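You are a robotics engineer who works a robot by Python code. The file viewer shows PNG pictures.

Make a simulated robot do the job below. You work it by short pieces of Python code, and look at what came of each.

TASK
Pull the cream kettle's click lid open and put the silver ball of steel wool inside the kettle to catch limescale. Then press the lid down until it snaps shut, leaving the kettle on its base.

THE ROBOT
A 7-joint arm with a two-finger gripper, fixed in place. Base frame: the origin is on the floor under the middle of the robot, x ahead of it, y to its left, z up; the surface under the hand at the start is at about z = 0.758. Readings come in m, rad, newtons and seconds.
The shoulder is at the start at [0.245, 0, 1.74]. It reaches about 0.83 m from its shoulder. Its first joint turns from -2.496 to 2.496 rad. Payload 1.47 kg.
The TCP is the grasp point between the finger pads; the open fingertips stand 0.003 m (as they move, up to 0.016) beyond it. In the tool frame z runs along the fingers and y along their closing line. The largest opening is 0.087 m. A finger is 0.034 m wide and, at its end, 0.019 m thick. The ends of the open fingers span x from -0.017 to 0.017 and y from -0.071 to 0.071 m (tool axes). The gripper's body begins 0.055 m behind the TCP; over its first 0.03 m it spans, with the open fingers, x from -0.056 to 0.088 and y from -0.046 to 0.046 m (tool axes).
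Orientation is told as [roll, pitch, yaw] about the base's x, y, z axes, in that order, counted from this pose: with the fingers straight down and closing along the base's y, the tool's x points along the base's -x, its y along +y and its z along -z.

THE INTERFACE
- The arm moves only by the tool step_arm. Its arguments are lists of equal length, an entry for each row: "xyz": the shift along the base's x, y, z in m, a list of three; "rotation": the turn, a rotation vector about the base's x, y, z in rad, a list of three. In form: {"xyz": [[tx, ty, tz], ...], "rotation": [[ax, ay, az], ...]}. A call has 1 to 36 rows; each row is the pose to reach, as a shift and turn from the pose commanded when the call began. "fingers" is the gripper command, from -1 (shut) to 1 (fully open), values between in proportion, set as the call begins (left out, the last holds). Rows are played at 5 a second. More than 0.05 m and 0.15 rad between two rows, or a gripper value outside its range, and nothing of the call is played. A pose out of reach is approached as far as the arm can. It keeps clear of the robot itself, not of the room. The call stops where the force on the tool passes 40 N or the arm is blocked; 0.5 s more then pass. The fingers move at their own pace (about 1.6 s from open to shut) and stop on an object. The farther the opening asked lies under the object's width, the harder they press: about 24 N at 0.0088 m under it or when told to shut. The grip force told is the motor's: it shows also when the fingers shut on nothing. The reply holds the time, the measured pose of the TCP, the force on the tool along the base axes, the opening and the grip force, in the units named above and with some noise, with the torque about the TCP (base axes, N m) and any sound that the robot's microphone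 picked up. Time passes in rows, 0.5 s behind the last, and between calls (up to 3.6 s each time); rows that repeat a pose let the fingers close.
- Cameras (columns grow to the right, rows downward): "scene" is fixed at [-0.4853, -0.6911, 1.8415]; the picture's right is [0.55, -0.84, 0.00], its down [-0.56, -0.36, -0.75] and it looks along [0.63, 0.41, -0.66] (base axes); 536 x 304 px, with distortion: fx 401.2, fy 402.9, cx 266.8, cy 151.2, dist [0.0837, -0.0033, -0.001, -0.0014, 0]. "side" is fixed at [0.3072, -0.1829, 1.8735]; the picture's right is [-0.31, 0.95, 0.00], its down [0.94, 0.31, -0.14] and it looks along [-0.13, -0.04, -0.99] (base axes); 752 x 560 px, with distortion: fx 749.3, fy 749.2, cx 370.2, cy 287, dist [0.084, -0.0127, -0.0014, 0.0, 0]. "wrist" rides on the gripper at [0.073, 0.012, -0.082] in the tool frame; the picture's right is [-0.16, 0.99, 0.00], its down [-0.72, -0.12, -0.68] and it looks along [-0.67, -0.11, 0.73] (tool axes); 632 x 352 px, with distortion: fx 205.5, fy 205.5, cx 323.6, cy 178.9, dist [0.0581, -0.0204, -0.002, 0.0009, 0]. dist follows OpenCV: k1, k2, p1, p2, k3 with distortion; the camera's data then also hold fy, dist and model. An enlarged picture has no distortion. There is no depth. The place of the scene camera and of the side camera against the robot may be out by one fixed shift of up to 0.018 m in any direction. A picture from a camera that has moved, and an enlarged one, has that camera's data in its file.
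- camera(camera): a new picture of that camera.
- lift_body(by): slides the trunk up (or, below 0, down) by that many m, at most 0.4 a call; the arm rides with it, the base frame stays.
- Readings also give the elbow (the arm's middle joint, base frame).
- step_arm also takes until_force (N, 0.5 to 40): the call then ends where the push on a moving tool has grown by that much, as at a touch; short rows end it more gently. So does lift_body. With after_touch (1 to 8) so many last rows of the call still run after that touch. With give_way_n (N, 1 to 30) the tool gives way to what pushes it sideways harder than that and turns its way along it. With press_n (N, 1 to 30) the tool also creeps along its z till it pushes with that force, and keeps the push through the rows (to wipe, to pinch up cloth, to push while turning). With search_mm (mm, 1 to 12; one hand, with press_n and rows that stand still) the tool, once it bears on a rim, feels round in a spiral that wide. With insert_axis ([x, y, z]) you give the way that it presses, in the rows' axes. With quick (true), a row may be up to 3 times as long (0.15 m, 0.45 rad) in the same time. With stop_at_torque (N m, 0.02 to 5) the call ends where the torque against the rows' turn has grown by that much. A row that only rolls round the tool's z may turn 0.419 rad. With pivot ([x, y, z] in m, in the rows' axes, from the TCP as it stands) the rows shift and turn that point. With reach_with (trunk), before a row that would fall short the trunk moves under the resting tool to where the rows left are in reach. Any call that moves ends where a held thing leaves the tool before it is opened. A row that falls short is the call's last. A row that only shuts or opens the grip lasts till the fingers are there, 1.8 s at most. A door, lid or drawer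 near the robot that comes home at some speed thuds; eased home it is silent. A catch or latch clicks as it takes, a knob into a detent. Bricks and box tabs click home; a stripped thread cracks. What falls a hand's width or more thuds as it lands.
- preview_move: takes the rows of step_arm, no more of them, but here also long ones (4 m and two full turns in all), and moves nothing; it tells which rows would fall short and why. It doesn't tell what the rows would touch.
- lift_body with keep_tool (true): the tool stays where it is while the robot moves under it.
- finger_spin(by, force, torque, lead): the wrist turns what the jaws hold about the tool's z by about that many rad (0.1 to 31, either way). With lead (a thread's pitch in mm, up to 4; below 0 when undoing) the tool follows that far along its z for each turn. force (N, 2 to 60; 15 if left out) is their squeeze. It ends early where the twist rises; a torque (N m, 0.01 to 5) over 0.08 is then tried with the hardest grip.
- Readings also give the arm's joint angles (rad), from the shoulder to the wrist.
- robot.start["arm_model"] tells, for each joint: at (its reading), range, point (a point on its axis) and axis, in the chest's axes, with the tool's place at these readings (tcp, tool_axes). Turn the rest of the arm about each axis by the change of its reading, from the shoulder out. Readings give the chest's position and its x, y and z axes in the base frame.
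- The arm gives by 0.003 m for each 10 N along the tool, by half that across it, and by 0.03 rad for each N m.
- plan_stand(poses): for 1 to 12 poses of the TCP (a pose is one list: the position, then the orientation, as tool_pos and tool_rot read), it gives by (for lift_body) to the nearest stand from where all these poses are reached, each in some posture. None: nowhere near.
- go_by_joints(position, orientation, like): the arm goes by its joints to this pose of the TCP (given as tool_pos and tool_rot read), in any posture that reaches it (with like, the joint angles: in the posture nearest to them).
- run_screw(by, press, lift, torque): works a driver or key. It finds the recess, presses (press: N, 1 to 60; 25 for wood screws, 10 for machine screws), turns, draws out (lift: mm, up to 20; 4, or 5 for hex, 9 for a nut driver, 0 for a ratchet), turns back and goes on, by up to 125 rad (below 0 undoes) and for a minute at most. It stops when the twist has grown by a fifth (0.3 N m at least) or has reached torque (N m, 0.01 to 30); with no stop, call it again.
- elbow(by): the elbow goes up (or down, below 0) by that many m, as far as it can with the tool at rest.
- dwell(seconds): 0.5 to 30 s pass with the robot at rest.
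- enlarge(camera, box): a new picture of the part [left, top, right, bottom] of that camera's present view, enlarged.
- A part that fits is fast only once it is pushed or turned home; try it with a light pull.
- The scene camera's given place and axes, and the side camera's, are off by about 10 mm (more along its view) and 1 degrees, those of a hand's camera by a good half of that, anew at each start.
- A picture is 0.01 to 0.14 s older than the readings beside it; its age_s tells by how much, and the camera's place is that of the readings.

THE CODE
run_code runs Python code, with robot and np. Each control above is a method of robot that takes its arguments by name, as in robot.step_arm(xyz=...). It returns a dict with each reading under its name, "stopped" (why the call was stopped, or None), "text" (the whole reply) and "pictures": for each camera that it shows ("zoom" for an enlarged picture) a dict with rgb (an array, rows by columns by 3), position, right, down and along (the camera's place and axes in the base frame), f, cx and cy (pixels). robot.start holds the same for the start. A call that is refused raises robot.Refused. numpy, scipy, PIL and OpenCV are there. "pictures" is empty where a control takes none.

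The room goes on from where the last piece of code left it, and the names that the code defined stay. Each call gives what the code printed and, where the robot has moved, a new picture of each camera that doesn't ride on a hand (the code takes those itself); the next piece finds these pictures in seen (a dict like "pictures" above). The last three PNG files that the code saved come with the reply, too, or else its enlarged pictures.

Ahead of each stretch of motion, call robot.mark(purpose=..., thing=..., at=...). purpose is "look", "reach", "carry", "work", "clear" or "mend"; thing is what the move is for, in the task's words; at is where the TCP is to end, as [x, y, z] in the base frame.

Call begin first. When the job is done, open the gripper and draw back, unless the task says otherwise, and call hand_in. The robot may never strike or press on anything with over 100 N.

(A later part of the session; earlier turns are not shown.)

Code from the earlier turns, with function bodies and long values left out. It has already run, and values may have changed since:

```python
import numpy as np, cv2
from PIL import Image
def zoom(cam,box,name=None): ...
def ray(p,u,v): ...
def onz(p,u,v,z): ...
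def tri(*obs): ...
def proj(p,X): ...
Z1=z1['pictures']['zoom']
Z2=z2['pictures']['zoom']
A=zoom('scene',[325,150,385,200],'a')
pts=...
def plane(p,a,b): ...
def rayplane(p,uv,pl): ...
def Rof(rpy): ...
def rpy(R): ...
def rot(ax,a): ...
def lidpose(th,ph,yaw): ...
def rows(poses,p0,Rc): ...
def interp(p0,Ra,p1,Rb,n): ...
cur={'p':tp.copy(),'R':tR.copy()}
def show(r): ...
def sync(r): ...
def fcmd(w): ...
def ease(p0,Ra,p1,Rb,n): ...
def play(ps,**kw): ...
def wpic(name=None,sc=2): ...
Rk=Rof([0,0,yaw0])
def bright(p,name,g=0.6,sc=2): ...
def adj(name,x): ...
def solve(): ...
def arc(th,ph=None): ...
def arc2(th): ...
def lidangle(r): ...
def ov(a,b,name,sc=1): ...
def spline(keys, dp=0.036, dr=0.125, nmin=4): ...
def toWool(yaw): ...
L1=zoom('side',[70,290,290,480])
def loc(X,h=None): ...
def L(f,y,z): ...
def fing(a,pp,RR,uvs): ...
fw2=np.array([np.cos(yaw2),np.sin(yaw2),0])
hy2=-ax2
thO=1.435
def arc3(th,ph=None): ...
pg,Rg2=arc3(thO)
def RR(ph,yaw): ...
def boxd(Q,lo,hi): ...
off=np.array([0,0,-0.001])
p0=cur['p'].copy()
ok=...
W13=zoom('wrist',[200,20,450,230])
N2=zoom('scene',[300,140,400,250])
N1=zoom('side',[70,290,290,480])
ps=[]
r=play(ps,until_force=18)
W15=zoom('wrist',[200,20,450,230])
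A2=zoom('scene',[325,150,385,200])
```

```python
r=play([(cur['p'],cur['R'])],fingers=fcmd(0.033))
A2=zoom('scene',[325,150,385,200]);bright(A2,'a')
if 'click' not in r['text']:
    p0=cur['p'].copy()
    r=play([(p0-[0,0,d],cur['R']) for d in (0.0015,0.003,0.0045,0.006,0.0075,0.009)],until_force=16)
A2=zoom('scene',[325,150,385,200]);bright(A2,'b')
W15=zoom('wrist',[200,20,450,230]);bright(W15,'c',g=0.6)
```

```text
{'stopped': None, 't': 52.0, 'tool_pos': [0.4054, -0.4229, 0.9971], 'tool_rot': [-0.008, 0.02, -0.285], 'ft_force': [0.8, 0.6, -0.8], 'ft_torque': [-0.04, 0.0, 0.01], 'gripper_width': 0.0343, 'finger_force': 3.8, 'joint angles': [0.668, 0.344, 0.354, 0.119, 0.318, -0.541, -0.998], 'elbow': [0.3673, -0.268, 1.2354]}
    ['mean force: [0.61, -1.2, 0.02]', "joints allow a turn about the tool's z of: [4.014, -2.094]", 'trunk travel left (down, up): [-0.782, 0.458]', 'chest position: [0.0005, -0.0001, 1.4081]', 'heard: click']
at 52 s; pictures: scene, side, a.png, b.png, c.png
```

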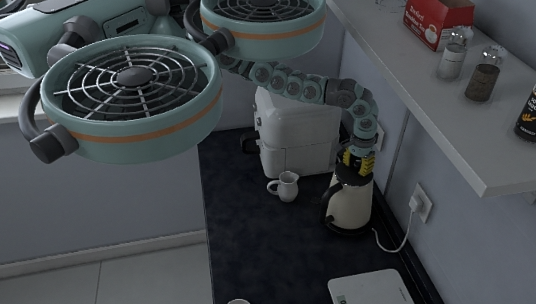

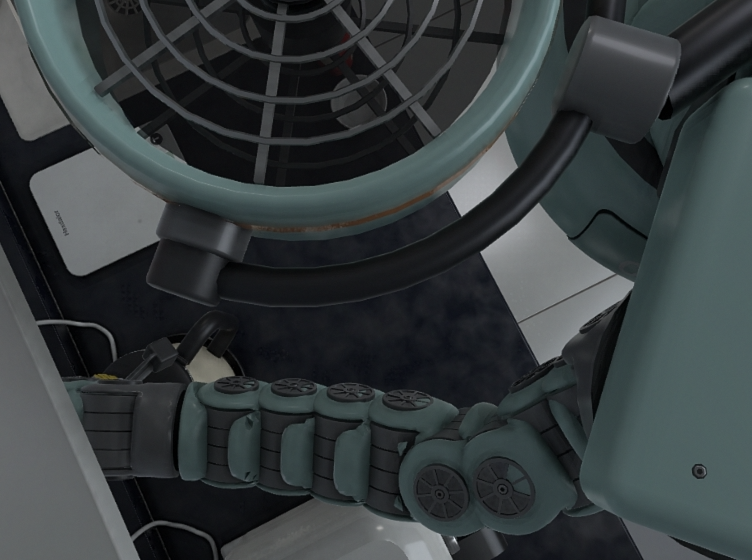

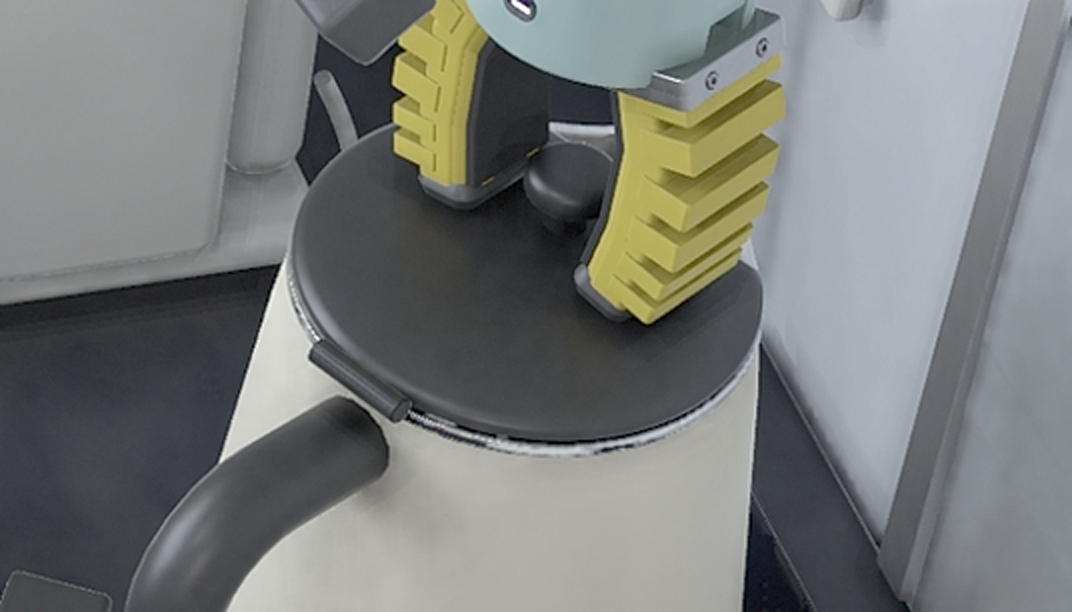

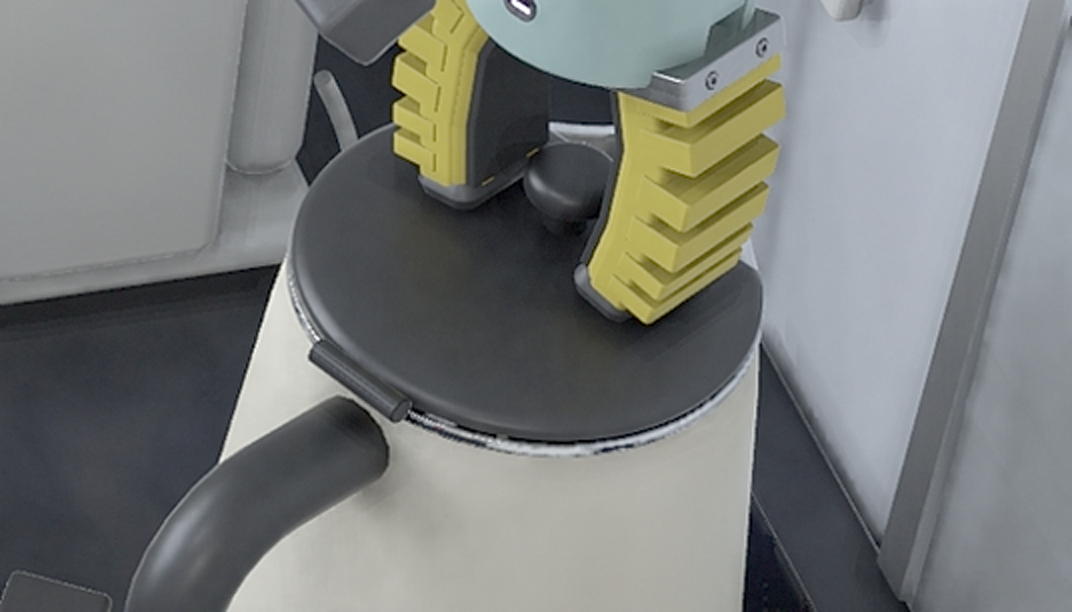

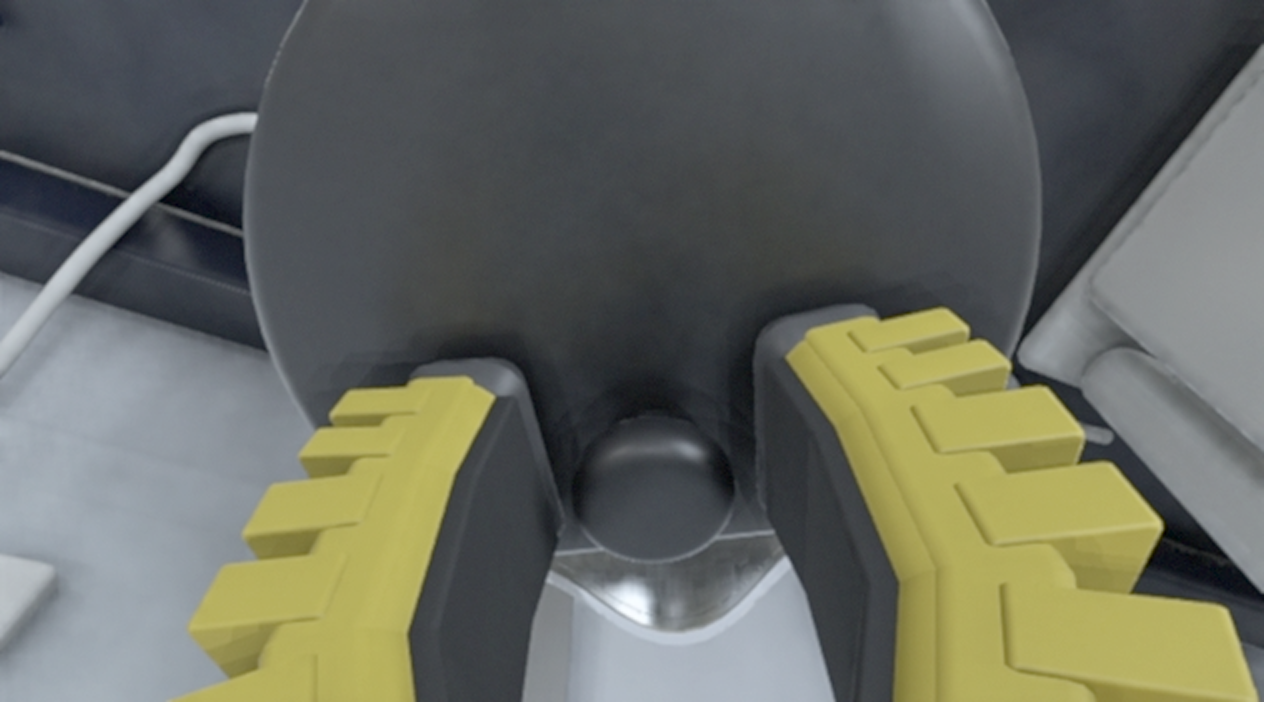

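```python
sync(r)
def crop(p,b,s=4): 
    im=(255*(p['rgb'][b[1]:b[3],b[0]:b[2]]/255.)**0.6).astype(np.uint8);return cv2.resize(im,None,fx=s,fy=s,interpolation=cv2.INTER_CUBIC)
Image.fromarray(np.vstack([crop(A,[140,125,400,245]),crop(A2,[140,122,400,242])])).save('a.png')
W16=zoom('wrist',[220,70,420,260]);bright(W16,'b')
# kettle rim outline against the base
N2=zoom('scene',[315,195,390,245]);bright(N2,'c',g=0.5)
```

```text
at 52 s; pictures: a.png, b.png, c.png
```

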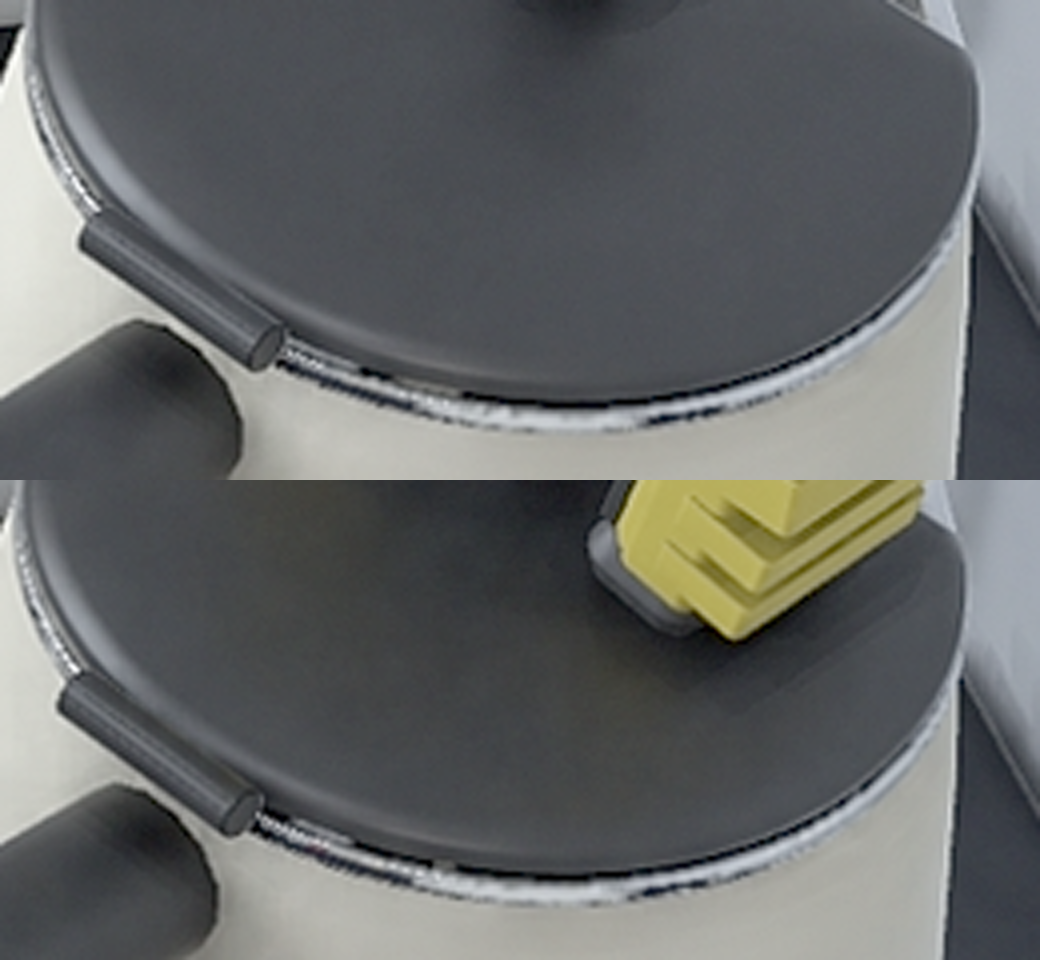

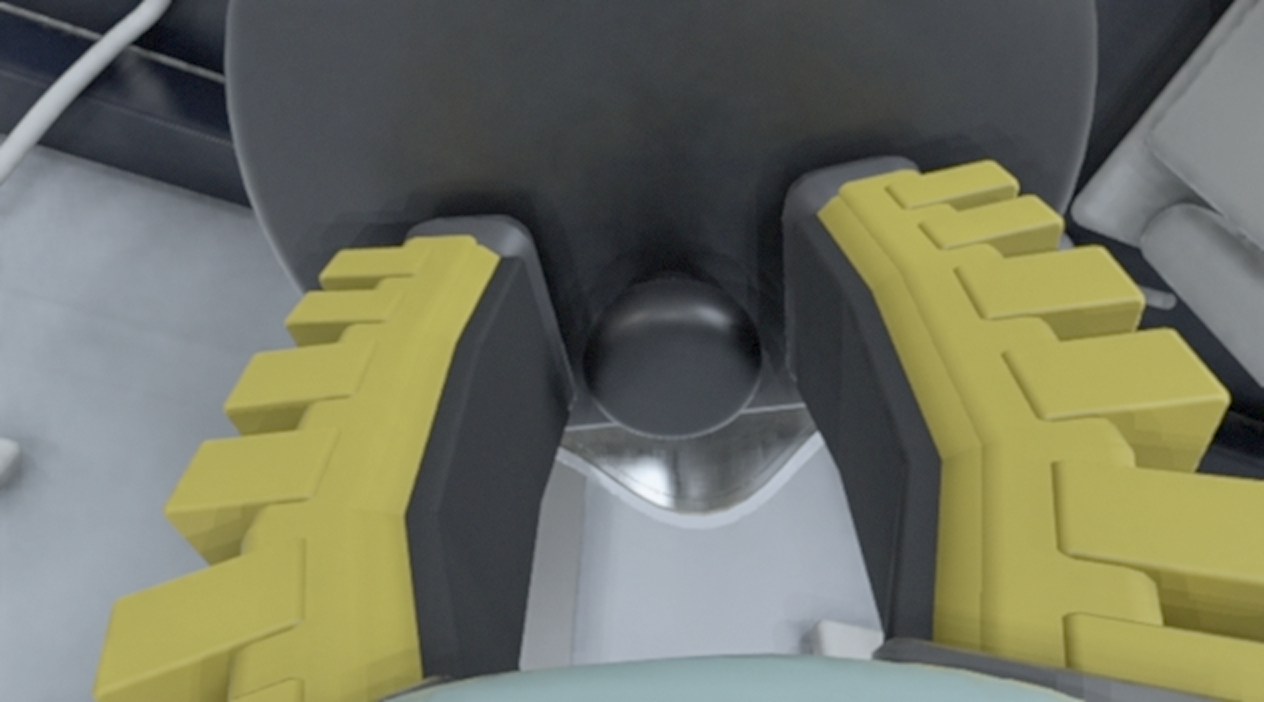

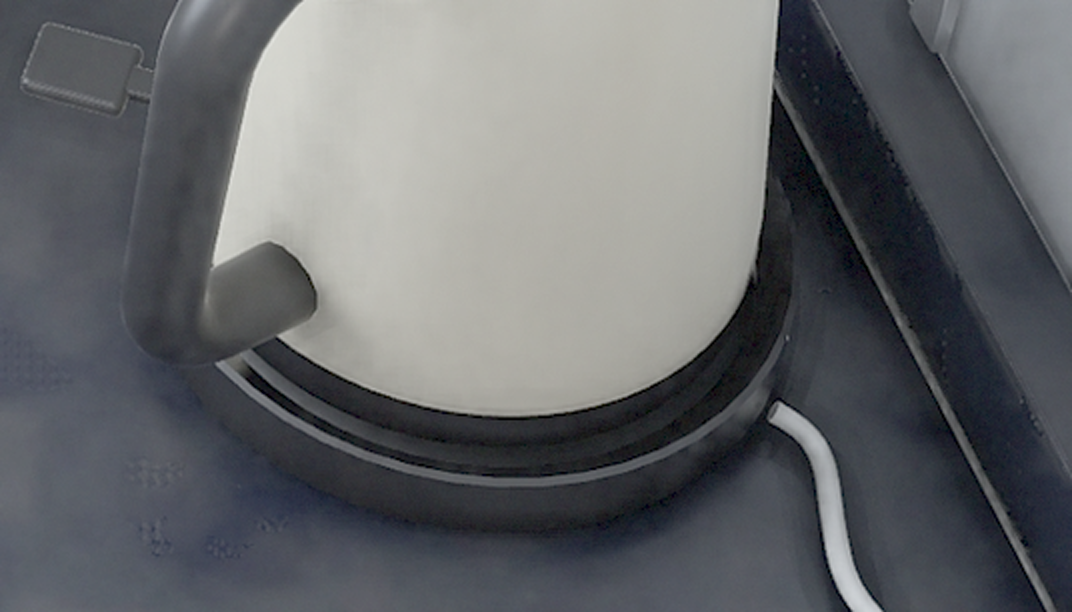

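```python
end=np.array([0.29,-0.29,1.06])
keys=[(cur['p'],cur['R']),(cur['p']+[-0.002,0.002,0.04],cur['R']),(np.array([0.365,-0.375,1.06]),Rk),(end,Rk)]
ps=spline(keys,dp=0.032)
pv=robot.preview_move(**rows(ps,cur['p'],cur['R']))['text'];print(pv)
robot.mark(purpose='clear',thing='cream kettle',at=list(map(float,end)))
r=play(ps,fingers=1)
B3=zoom('side',[85,335,210,460]);A3=zoom('scene',[325,150,385,200])
N1=zoom('side',[70,290,290,480]);N2=zoom('scene',[300,140,400,250])
bright(B3,'a',sc=1,g=0.8);bright(A3,'b',g=0.8);ov(Z1,N1,'c',1.5)
```

```text
every row is in reach
{'stopped': None, 't': 54.3, 'tool_pos': [0.2866, -0.2887, 1.0537], 'tool_rot': [0.002, -0.019, -0.273], 'ft_force': [0.6, -0.6, -0.4], 'ft_torque': [-0.02, -0.04, -0.02], 'gripper_width': 0.0867, 'finger_force': 0.2, 'joint angles': [1.353, 0.117, 0.607, 0.55, 1.511, -0.682, -0.403], 'elbow': [0.1599, -0.1883, 1.2339]}
    ["joints allow a turn about the tool's z of: [3.316, -2.443]", 'trunk travel left (down, up): [-0.782, 0.458]', 'chest position: [-0.0007, -0.0006, 1.4038]']
at 54 s; pictures: scene, side, a.png, b.png, c.png
```

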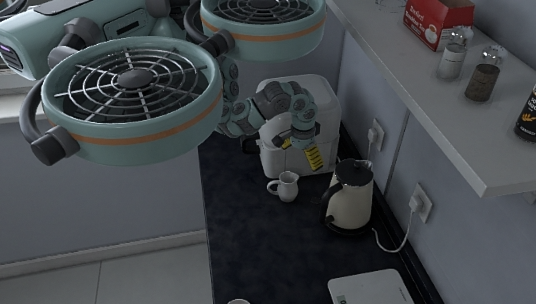

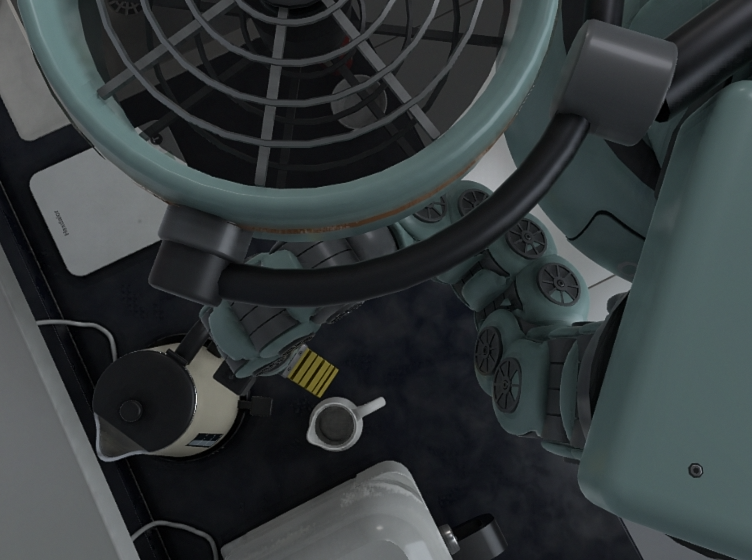

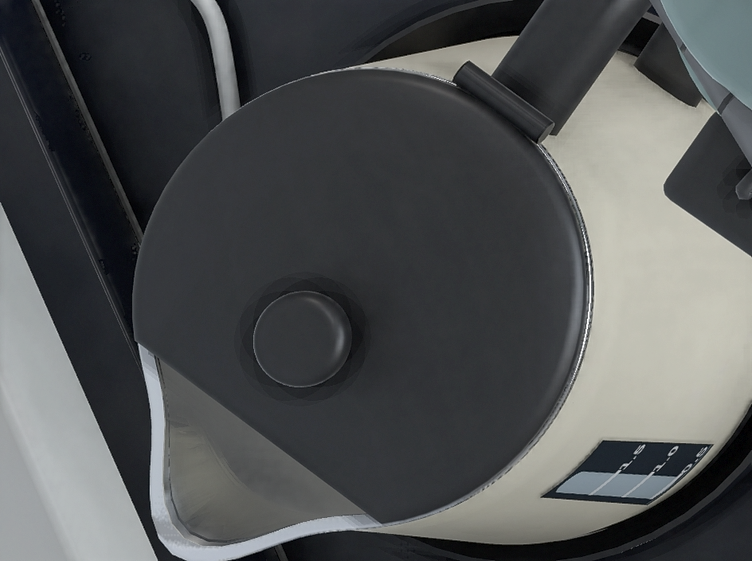

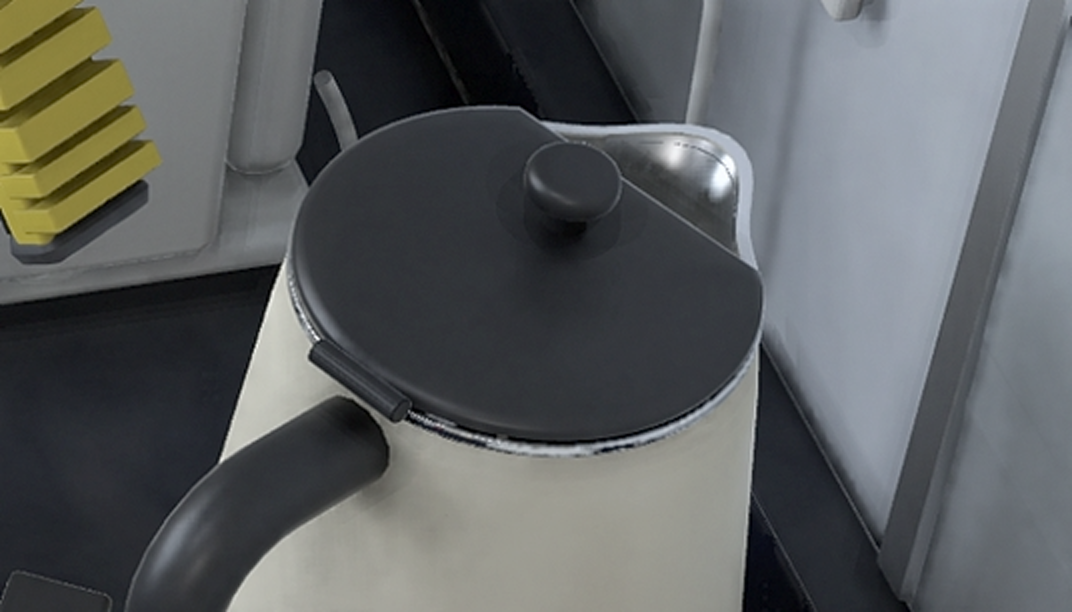

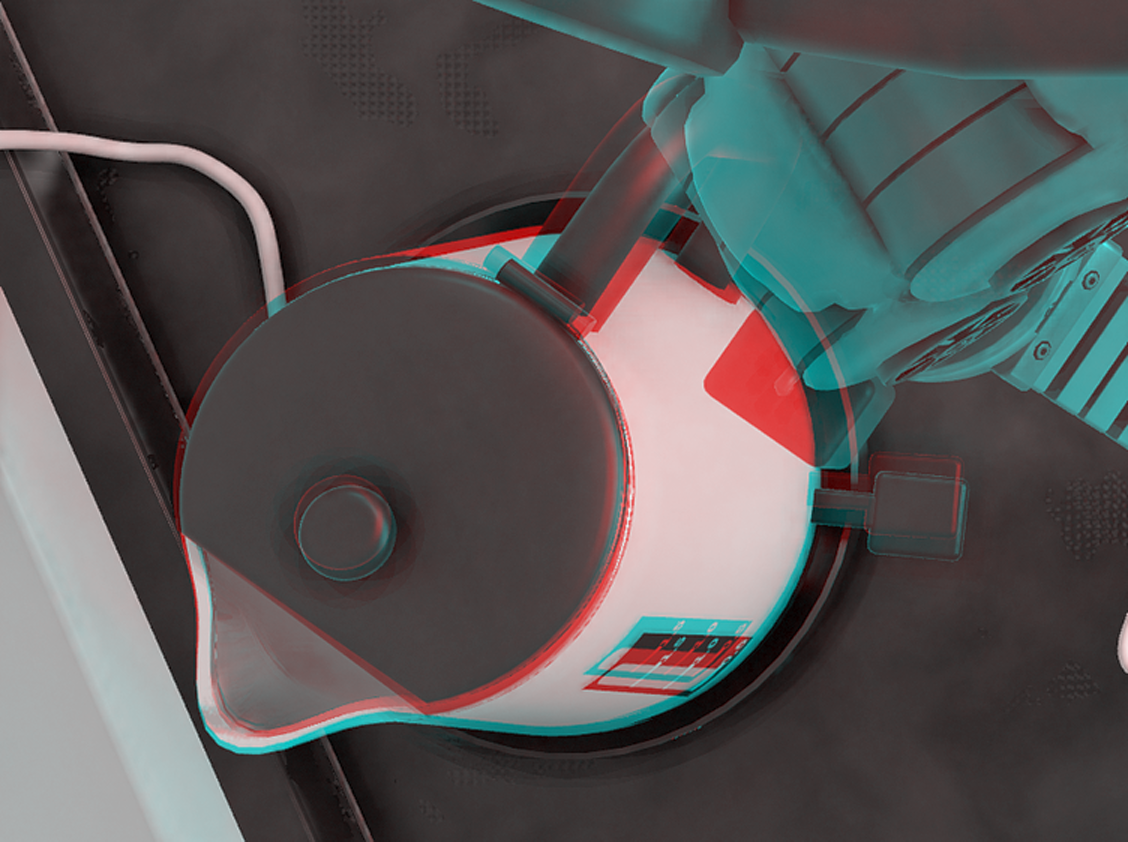

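```python
new={'knobtop':[(A3,286.5,88.5),(B3,299,340)],'cornerA':[(A3,380,137),(B3,135,341)],'cornerB':[(A3,259.5,53.5),(B3,383,523)],'hingeA':[(A3,200.5,205.5),(B3,460,72)],'hingeB':[(A3,157.5,176),(B3,547,130)],'spout':[(A3,366,68),(B3,176,552)]}
for k,o in new.items():
    X1,e=tri(*o);X0,_=tri(*pts[k][:2]);print(k,np.round((X1-X0)*1000,1),e)
ov(Z2,N2,'a',2.4)
```

```text
knobtop [ 2.2  2.1 -0.5] [0.0005, 0.0005]
cornerA [0.2 2.3 2.2] [0.0007, 0.0007]
cornerB [3.  0.6 0.5] [0.0004, 0.0004]
hingeA [ 2.8  4.4 -0.4] [0.0002, 0.0002]
hingeB [3.  4.5 0.5] [0.0005, 0.0005]
spout [0.4 1.  2.2] [0.0001, 0.0001]
at 54 s; pictures: a.png
```

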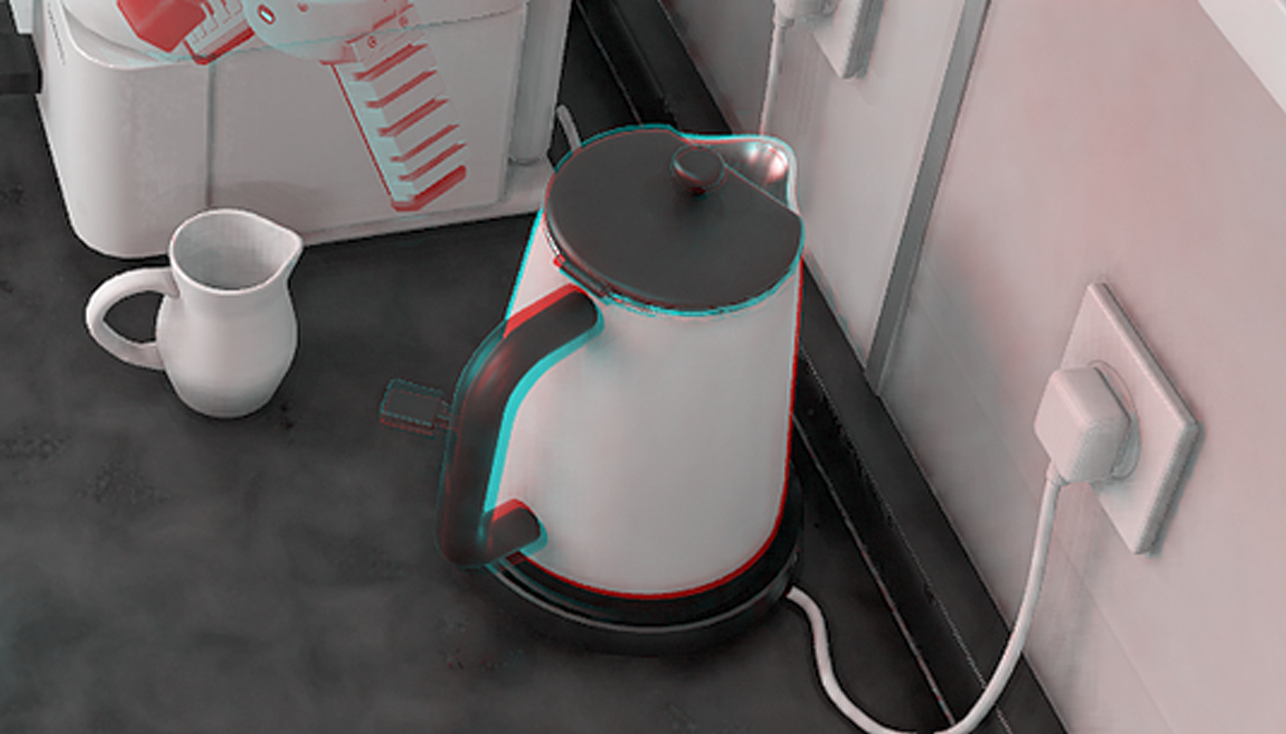

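Request:
hand_in()

```text
Handed in.
```

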